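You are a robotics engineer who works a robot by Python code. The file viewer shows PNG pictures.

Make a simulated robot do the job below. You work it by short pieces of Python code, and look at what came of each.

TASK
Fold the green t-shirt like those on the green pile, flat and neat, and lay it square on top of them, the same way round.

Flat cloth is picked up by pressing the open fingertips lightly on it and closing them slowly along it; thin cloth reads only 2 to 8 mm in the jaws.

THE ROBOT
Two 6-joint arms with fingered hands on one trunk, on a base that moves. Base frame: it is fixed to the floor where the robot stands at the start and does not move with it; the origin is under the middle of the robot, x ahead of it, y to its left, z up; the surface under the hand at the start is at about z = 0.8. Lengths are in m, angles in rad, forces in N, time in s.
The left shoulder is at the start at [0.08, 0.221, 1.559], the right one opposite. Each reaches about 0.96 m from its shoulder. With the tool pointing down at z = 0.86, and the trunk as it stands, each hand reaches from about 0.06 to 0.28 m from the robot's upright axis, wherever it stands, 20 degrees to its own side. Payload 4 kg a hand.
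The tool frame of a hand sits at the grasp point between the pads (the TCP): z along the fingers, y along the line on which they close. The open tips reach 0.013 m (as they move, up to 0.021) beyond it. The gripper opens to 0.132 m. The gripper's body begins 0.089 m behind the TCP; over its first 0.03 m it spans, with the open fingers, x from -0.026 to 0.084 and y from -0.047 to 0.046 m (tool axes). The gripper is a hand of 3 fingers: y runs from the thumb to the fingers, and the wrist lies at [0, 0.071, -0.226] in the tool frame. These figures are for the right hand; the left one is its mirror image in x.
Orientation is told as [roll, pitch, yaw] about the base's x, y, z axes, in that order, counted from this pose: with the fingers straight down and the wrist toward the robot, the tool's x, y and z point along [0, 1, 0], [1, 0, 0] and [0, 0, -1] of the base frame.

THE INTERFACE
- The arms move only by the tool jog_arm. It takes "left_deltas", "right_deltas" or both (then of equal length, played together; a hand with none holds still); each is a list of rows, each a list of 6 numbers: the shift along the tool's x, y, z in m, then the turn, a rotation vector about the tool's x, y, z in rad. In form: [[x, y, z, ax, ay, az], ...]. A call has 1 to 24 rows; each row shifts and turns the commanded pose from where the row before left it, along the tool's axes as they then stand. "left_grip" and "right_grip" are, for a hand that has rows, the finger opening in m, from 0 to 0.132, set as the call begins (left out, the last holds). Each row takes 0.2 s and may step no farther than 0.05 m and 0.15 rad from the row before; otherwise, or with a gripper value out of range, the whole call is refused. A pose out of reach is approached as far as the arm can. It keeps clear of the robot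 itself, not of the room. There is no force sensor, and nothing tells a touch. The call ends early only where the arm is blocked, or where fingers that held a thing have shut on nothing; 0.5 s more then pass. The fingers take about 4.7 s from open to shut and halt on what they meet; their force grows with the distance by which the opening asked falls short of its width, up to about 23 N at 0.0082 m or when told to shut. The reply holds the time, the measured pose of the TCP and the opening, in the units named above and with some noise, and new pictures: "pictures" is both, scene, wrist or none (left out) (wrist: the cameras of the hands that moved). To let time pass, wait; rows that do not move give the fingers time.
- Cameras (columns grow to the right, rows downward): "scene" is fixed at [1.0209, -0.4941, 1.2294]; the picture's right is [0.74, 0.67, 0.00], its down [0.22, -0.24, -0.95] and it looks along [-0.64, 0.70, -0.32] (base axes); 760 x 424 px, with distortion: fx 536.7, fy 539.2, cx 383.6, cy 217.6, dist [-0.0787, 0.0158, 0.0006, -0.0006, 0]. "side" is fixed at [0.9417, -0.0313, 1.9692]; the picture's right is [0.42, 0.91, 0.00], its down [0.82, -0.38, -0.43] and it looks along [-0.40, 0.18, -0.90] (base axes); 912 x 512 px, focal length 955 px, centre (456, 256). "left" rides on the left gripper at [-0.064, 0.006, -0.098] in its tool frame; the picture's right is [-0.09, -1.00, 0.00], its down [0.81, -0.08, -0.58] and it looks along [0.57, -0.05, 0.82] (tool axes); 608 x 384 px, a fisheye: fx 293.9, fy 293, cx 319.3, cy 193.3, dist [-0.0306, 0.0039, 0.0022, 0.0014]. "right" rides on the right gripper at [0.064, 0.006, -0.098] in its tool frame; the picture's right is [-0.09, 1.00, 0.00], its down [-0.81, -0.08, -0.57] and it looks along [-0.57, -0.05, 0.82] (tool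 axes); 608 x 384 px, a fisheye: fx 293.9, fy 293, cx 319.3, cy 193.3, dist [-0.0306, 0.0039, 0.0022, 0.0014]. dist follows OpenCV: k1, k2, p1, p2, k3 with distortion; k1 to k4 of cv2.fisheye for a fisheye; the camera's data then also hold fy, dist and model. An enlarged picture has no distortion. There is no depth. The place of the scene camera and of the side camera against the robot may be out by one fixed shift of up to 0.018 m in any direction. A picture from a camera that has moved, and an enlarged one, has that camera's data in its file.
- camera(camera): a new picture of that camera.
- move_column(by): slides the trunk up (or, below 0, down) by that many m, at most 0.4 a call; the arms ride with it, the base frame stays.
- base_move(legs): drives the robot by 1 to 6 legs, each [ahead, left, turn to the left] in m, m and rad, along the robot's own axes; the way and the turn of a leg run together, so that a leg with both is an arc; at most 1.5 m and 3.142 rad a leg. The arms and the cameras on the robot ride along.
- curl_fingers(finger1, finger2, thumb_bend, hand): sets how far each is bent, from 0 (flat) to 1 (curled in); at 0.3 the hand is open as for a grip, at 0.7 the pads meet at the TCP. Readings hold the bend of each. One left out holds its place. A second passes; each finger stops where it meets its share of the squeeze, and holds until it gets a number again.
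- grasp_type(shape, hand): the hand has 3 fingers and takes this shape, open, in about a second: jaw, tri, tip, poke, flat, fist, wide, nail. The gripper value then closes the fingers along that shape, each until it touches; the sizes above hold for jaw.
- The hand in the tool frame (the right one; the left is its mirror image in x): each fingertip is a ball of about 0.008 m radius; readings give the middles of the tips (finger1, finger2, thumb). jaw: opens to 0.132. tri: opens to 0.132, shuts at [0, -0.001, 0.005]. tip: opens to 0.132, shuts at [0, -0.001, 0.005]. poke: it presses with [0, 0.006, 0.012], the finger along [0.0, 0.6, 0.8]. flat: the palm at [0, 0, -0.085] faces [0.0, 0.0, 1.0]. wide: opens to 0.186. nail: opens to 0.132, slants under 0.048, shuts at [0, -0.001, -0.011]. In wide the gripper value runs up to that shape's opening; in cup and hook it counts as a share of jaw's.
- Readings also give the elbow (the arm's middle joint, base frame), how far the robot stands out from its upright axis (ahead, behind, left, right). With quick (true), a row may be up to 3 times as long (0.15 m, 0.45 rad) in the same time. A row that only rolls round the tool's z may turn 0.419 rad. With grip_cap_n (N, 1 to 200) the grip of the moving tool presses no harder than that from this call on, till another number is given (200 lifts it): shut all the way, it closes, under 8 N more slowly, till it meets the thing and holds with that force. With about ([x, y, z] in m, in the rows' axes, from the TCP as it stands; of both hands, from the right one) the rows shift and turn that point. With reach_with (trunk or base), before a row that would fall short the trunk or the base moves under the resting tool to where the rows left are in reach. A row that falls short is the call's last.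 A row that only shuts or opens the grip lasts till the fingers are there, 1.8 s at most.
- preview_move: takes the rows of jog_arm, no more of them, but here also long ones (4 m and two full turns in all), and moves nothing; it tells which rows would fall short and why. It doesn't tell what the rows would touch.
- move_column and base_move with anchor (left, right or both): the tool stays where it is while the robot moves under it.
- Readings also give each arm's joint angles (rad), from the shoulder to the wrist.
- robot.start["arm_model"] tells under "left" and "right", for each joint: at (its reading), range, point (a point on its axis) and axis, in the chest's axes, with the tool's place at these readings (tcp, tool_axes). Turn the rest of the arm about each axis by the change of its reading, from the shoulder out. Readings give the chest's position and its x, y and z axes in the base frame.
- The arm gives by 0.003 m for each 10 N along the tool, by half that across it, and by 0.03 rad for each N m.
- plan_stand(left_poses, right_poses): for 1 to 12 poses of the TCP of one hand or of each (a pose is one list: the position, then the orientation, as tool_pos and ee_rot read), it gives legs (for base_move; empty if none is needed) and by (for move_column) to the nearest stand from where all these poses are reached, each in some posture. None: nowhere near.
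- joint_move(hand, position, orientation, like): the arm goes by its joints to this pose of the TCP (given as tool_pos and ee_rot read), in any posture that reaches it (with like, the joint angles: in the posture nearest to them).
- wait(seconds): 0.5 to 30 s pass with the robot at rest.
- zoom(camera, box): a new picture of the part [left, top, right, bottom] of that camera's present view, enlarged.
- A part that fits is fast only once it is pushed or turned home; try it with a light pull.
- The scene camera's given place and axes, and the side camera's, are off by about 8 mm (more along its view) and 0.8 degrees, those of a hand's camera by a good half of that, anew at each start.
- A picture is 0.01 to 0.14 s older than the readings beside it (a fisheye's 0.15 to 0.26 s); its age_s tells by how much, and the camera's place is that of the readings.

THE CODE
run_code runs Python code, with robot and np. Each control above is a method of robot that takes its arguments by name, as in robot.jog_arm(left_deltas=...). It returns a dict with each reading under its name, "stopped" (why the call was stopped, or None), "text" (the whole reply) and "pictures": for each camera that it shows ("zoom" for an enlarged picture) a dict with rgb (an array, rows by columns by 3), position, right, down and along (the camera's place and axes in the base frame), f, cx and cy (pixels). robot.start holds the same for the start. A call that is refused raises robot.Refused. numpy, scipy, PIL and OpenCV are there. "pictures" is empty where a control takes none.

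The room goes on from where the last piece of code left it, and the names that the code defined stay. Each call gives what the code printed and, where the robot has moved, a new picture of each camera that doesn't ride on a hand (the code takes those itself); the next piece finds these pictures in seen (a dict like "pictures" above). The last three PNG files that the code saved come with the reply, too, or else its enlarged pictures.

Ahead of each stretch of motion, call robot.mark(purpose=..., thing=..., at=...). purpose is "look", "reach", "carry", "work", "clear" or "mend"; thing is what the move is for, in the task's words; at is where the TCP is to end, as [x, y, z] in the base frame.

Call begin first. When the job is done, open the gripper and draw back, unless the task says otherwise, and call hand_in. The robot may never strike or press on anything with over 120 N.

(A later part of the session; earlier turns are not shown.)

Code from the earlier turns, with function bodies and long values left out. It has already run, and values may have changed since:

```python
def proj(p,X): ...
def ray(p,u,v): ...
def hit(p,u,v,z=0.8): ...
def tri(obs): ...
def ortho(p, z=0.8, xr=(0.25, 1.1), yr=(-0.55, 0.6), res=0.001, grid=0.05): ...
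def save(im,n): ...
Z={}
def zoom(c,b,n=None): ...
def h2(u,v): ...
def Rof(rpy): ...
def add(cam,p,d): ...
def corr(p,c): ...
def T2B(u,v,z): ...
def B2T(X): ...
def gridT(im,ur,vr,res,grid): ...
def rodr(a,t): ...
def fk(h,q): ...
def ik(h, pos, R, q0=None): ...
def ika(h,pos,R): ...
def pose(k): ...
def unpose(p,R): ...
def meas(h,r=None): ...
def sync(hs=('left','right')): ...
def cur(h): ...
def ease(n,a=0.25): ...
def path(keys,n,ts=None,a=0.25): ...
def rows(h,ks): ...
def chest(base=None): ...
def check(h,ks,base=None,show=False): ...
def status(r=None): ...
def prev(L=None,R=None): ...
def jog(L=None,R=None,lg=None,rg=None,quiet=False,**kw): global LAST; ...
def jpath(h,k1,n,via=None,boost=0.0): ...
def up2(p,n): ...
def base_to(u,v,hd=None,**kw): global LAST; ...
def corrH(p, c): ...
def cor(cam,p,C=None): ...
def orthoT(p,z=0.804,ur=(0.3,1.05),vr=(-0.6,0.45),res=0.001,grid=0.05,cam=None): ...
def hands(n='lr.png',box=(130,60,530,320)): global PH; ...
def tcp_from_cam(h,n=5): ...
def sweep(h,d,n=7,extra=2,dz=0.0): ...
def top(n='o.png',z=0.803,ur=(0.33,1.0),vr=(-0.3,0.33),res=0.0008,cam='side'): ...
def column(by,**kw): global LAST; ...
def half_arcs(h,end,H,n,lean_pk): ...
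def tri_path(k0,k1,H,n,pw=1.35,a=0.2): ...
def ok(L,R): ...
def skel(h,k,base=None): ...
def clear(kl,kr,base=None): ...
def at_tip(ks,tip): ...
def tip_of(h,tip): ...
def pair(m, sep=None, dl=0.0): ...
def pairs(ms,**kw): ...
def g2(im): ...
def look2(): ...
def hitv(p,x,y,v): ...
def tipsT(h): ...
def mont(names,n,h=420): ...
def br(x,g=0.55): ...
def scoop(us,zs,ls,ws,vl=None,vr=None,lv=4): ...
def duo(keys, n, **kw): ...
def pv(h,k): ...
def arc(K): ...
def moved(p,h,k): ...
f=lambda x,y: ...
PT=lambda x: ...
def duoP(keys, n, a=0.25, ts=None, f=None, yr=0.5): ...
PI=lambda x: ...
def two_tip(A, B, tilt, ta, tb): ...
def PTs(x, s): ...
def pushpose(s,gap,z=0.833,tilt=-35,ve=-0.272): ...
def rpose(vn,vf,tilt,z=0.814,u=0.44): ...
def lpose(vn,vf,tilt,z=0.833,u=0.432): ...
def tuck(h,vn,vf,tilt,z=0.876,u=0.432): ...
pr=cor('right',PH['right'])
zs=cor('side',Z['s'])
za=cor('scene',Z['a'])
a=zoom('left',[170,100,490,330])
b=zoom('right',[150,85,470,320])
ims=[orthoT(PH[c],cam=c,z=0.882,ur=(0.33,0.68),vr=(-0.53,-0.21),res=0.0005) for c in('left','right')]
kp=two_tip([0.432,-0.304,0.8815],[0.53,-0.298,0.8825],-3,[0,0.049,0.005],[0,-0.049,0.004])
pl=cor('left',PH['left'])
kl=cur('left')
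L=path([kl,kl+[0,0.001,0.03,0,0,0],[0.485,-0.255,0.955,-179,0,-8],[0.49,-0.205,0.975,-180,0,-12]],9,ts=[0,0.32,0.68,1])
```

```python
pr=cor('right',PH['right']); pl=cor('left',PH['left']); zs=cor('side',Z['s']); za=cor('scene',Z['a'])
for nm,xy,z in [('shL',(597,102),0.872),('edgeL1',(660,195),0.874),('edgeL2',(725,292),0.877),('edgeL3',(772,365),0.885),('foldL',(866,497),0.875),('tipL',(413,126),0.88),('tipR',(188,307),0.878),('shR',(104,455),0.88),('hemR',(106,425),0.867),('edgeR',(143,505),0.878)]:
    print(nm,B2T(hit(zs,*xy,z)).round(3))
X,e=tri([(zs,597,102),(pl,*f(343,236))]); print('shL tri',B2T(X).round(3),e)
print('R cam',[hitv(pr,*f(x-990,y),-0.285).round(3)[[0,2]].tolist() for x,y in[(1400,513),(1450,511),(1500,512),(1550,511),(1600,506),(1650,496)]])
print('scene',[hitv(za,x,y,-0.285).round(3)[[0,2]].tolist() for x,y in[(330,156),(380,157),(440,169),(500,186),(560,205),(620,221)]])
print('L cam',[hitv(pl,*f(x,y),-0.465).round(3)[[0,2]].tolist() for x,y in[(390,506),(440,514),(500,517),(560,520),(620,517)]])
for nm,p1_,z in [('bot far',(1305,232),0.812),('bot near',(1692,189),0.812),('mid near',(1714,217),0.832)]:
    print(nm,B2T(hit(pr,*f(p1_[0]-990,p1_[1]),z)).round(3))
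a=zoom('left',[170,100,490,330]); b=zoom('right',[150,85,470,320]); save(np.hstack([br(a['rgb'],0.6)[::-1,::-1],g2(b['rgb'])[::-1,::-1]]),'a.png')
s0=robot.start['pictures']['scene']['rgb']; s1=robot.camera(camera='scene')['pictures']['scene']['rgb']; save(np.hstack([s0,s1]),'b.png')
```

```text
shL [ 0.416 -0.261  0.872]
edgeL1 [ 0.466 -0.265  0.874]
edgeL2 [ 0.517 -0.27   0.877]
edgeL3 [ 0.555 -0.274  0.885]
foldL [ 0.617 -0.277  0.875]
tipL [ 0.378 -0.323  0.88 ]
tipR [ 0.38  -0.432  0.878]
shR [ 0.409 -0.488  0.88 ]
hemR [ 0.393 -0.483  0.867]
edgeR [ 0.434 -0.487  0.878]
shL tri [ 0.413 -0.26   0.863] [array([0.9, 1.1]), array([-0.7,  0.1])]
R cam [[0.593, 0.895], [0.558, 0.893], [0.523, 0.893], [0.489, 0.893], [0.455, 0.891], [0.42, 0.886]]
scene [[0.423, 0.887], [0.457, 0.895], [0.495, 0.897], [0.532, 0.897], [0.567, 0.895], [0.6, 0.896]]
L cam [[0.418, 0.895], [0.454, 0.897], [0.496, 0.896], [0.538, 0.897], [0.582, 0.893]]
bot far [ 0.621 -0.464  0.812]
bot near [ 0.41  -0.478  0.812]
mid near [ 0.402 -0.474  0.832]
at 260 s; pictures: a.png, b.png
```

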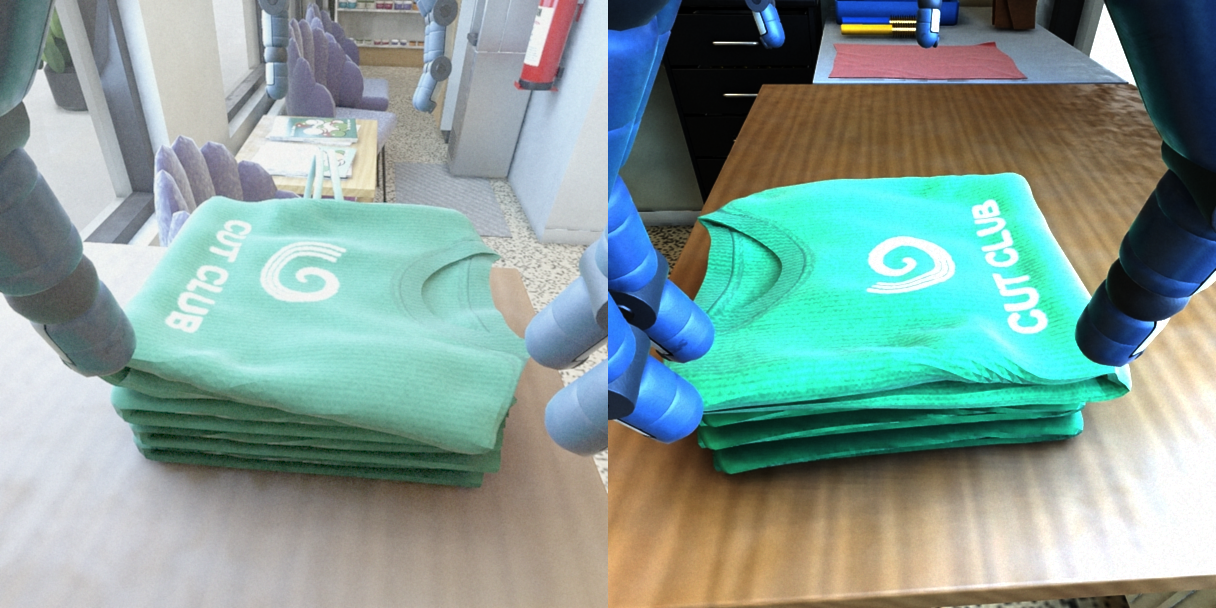

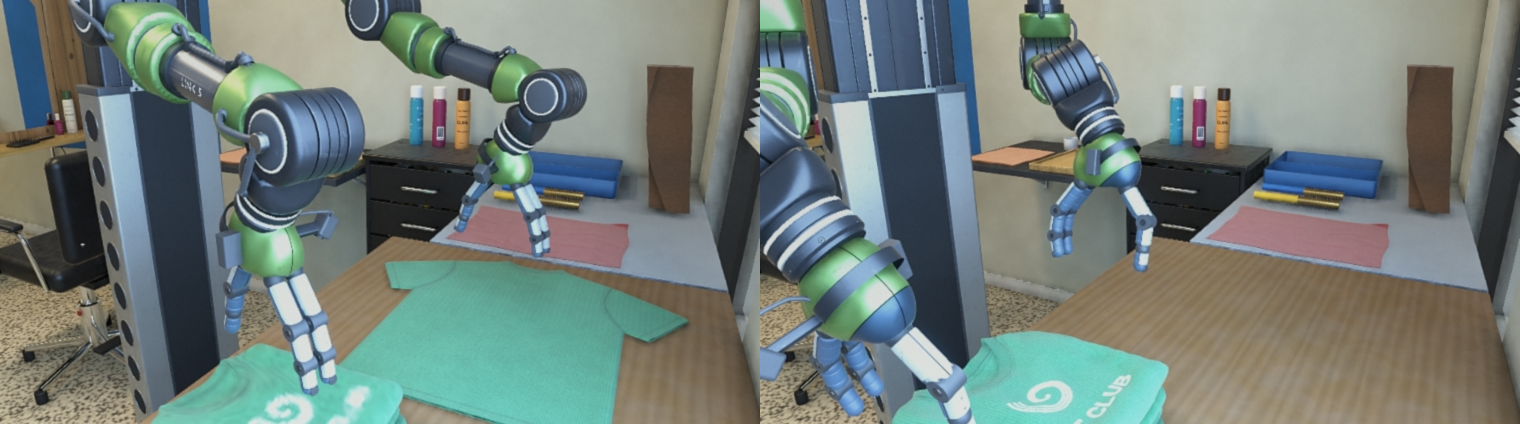

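```python
kl=cur('left'); kr=cur('right'); kl[3]=kl[3]%360-360; kr[3]%=360
L=path([kl,[0.46,-0.16,1.045,-180,6,-10]],6); R=path([kr,[0.46,-0.555,1.045,181,6,12]],6)
if ok(L,R):
    robot.mark(purpose='clear',thing='green pile with the folded green t-shirt',at=[float(x) for x in T2B(*L[-1,:3])])
    jog(L,R); hands(box=(30,0,580,384)); c=zoom('scene',[110,290,430,424],'a')
```

```text
left_deltas 6 step 0.0177 0.022 min margin 0.39
right_deltas 6 step 0.0194 0.014 min margin 0.52
every row is in reach
t 261.9 stopped None base [ 0.067 -0.097] -19.8 cz 1.5746
  left [ 0.4577 -0.1598  1.0453] [-180.     5.9  -10. ] err mm [-2.3  0.2  0.3] w 0.0994 tips [[0.0584, 0.0043], [0.0585, 0.0049], [-0.0588, 0.004]] q [-0.586, -0.349, 0.0, 2.176, -0.559, -1.22, -2.124]
  right [ 0.4585 -0.5546  1.0452] [-179.1    6.    12. ] err mm [-1.5  0.4  0.2] w 0.1001 tips [[0.058, 0.0046], [0.058, 0.0045], [-0.0588, 0.0044]] q [0.38, 0.059, 0.0, 1.784, 0.668, -1.342, 2.478]
at 262 s; pictures: scene, side, lr.png, z_a.png
```

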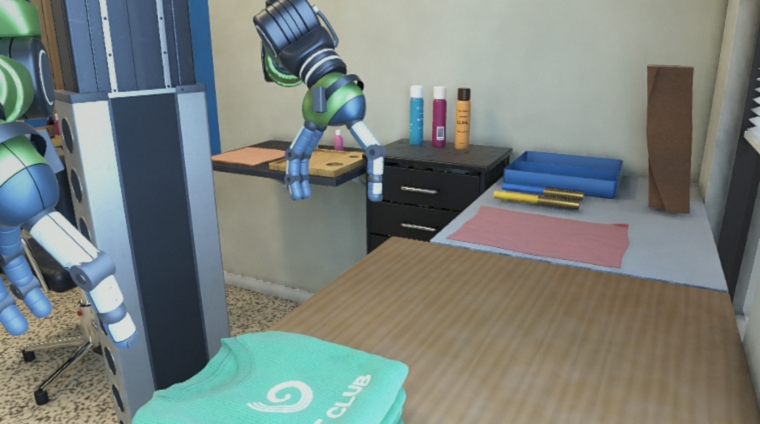

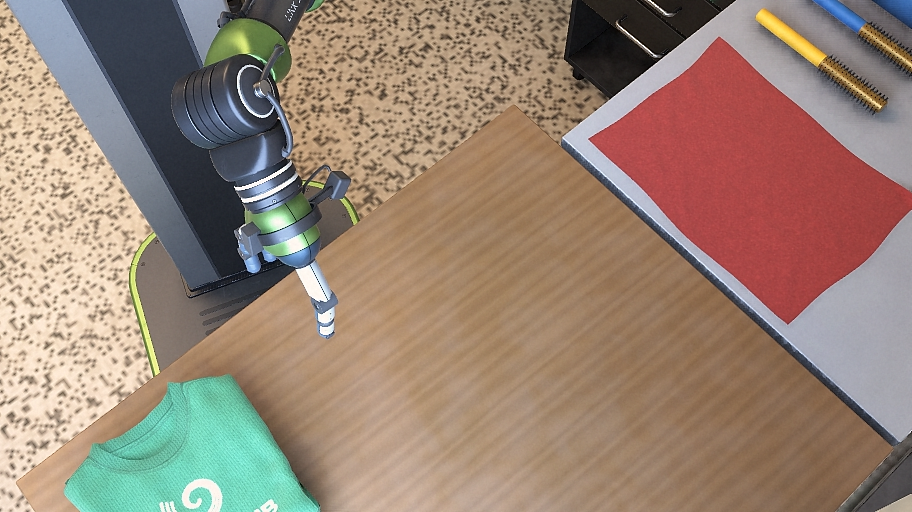

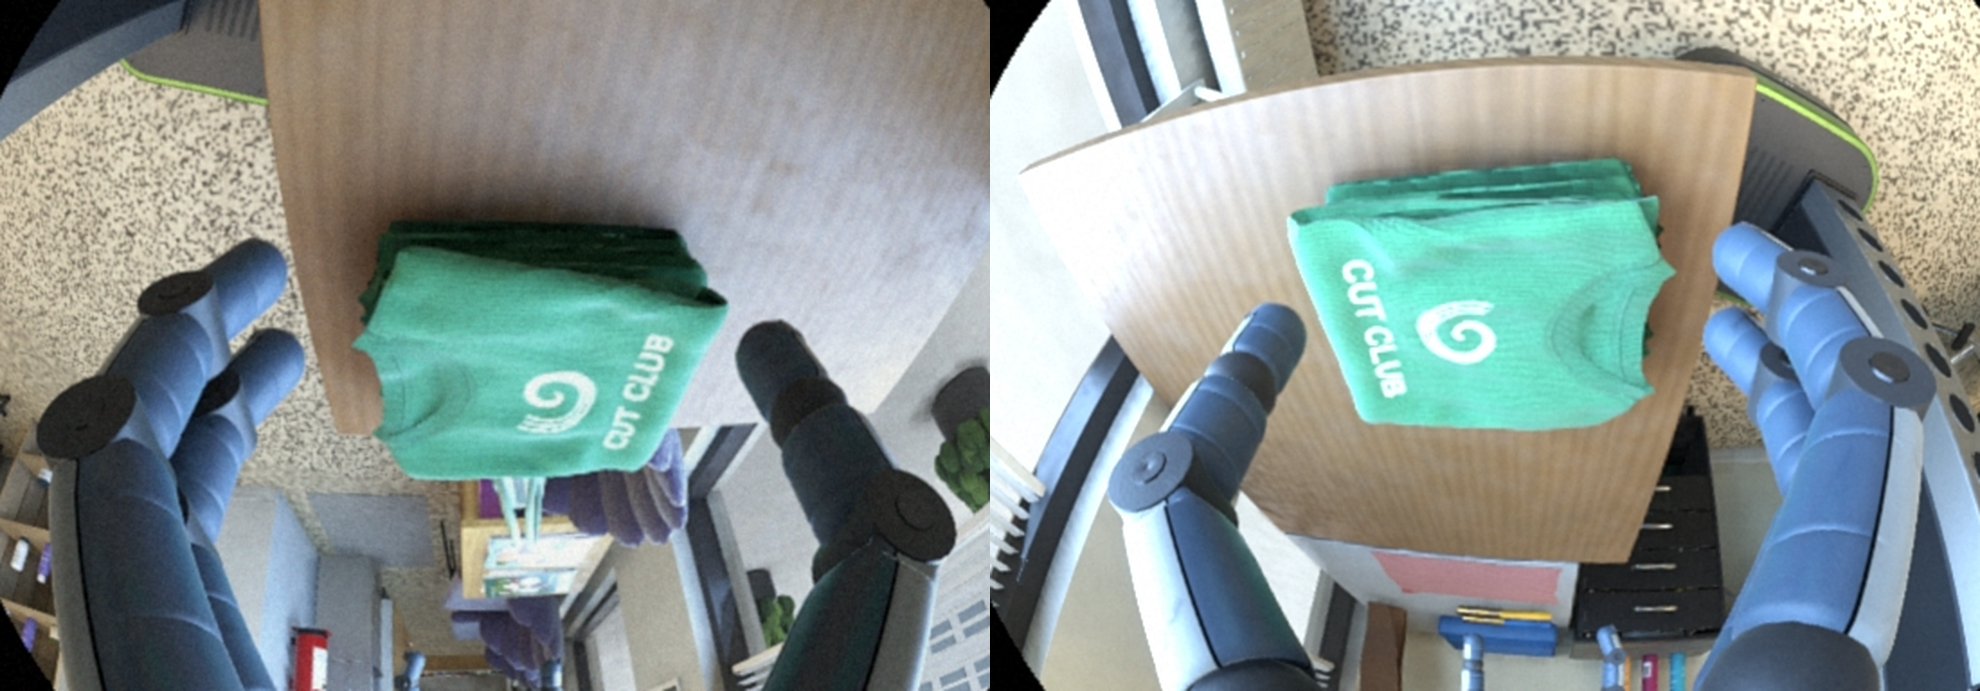

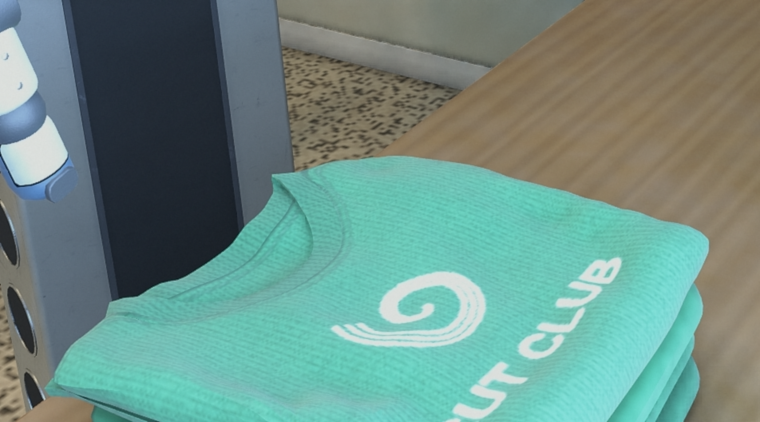

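Request:
hand_in()

```text
Handed in.
```

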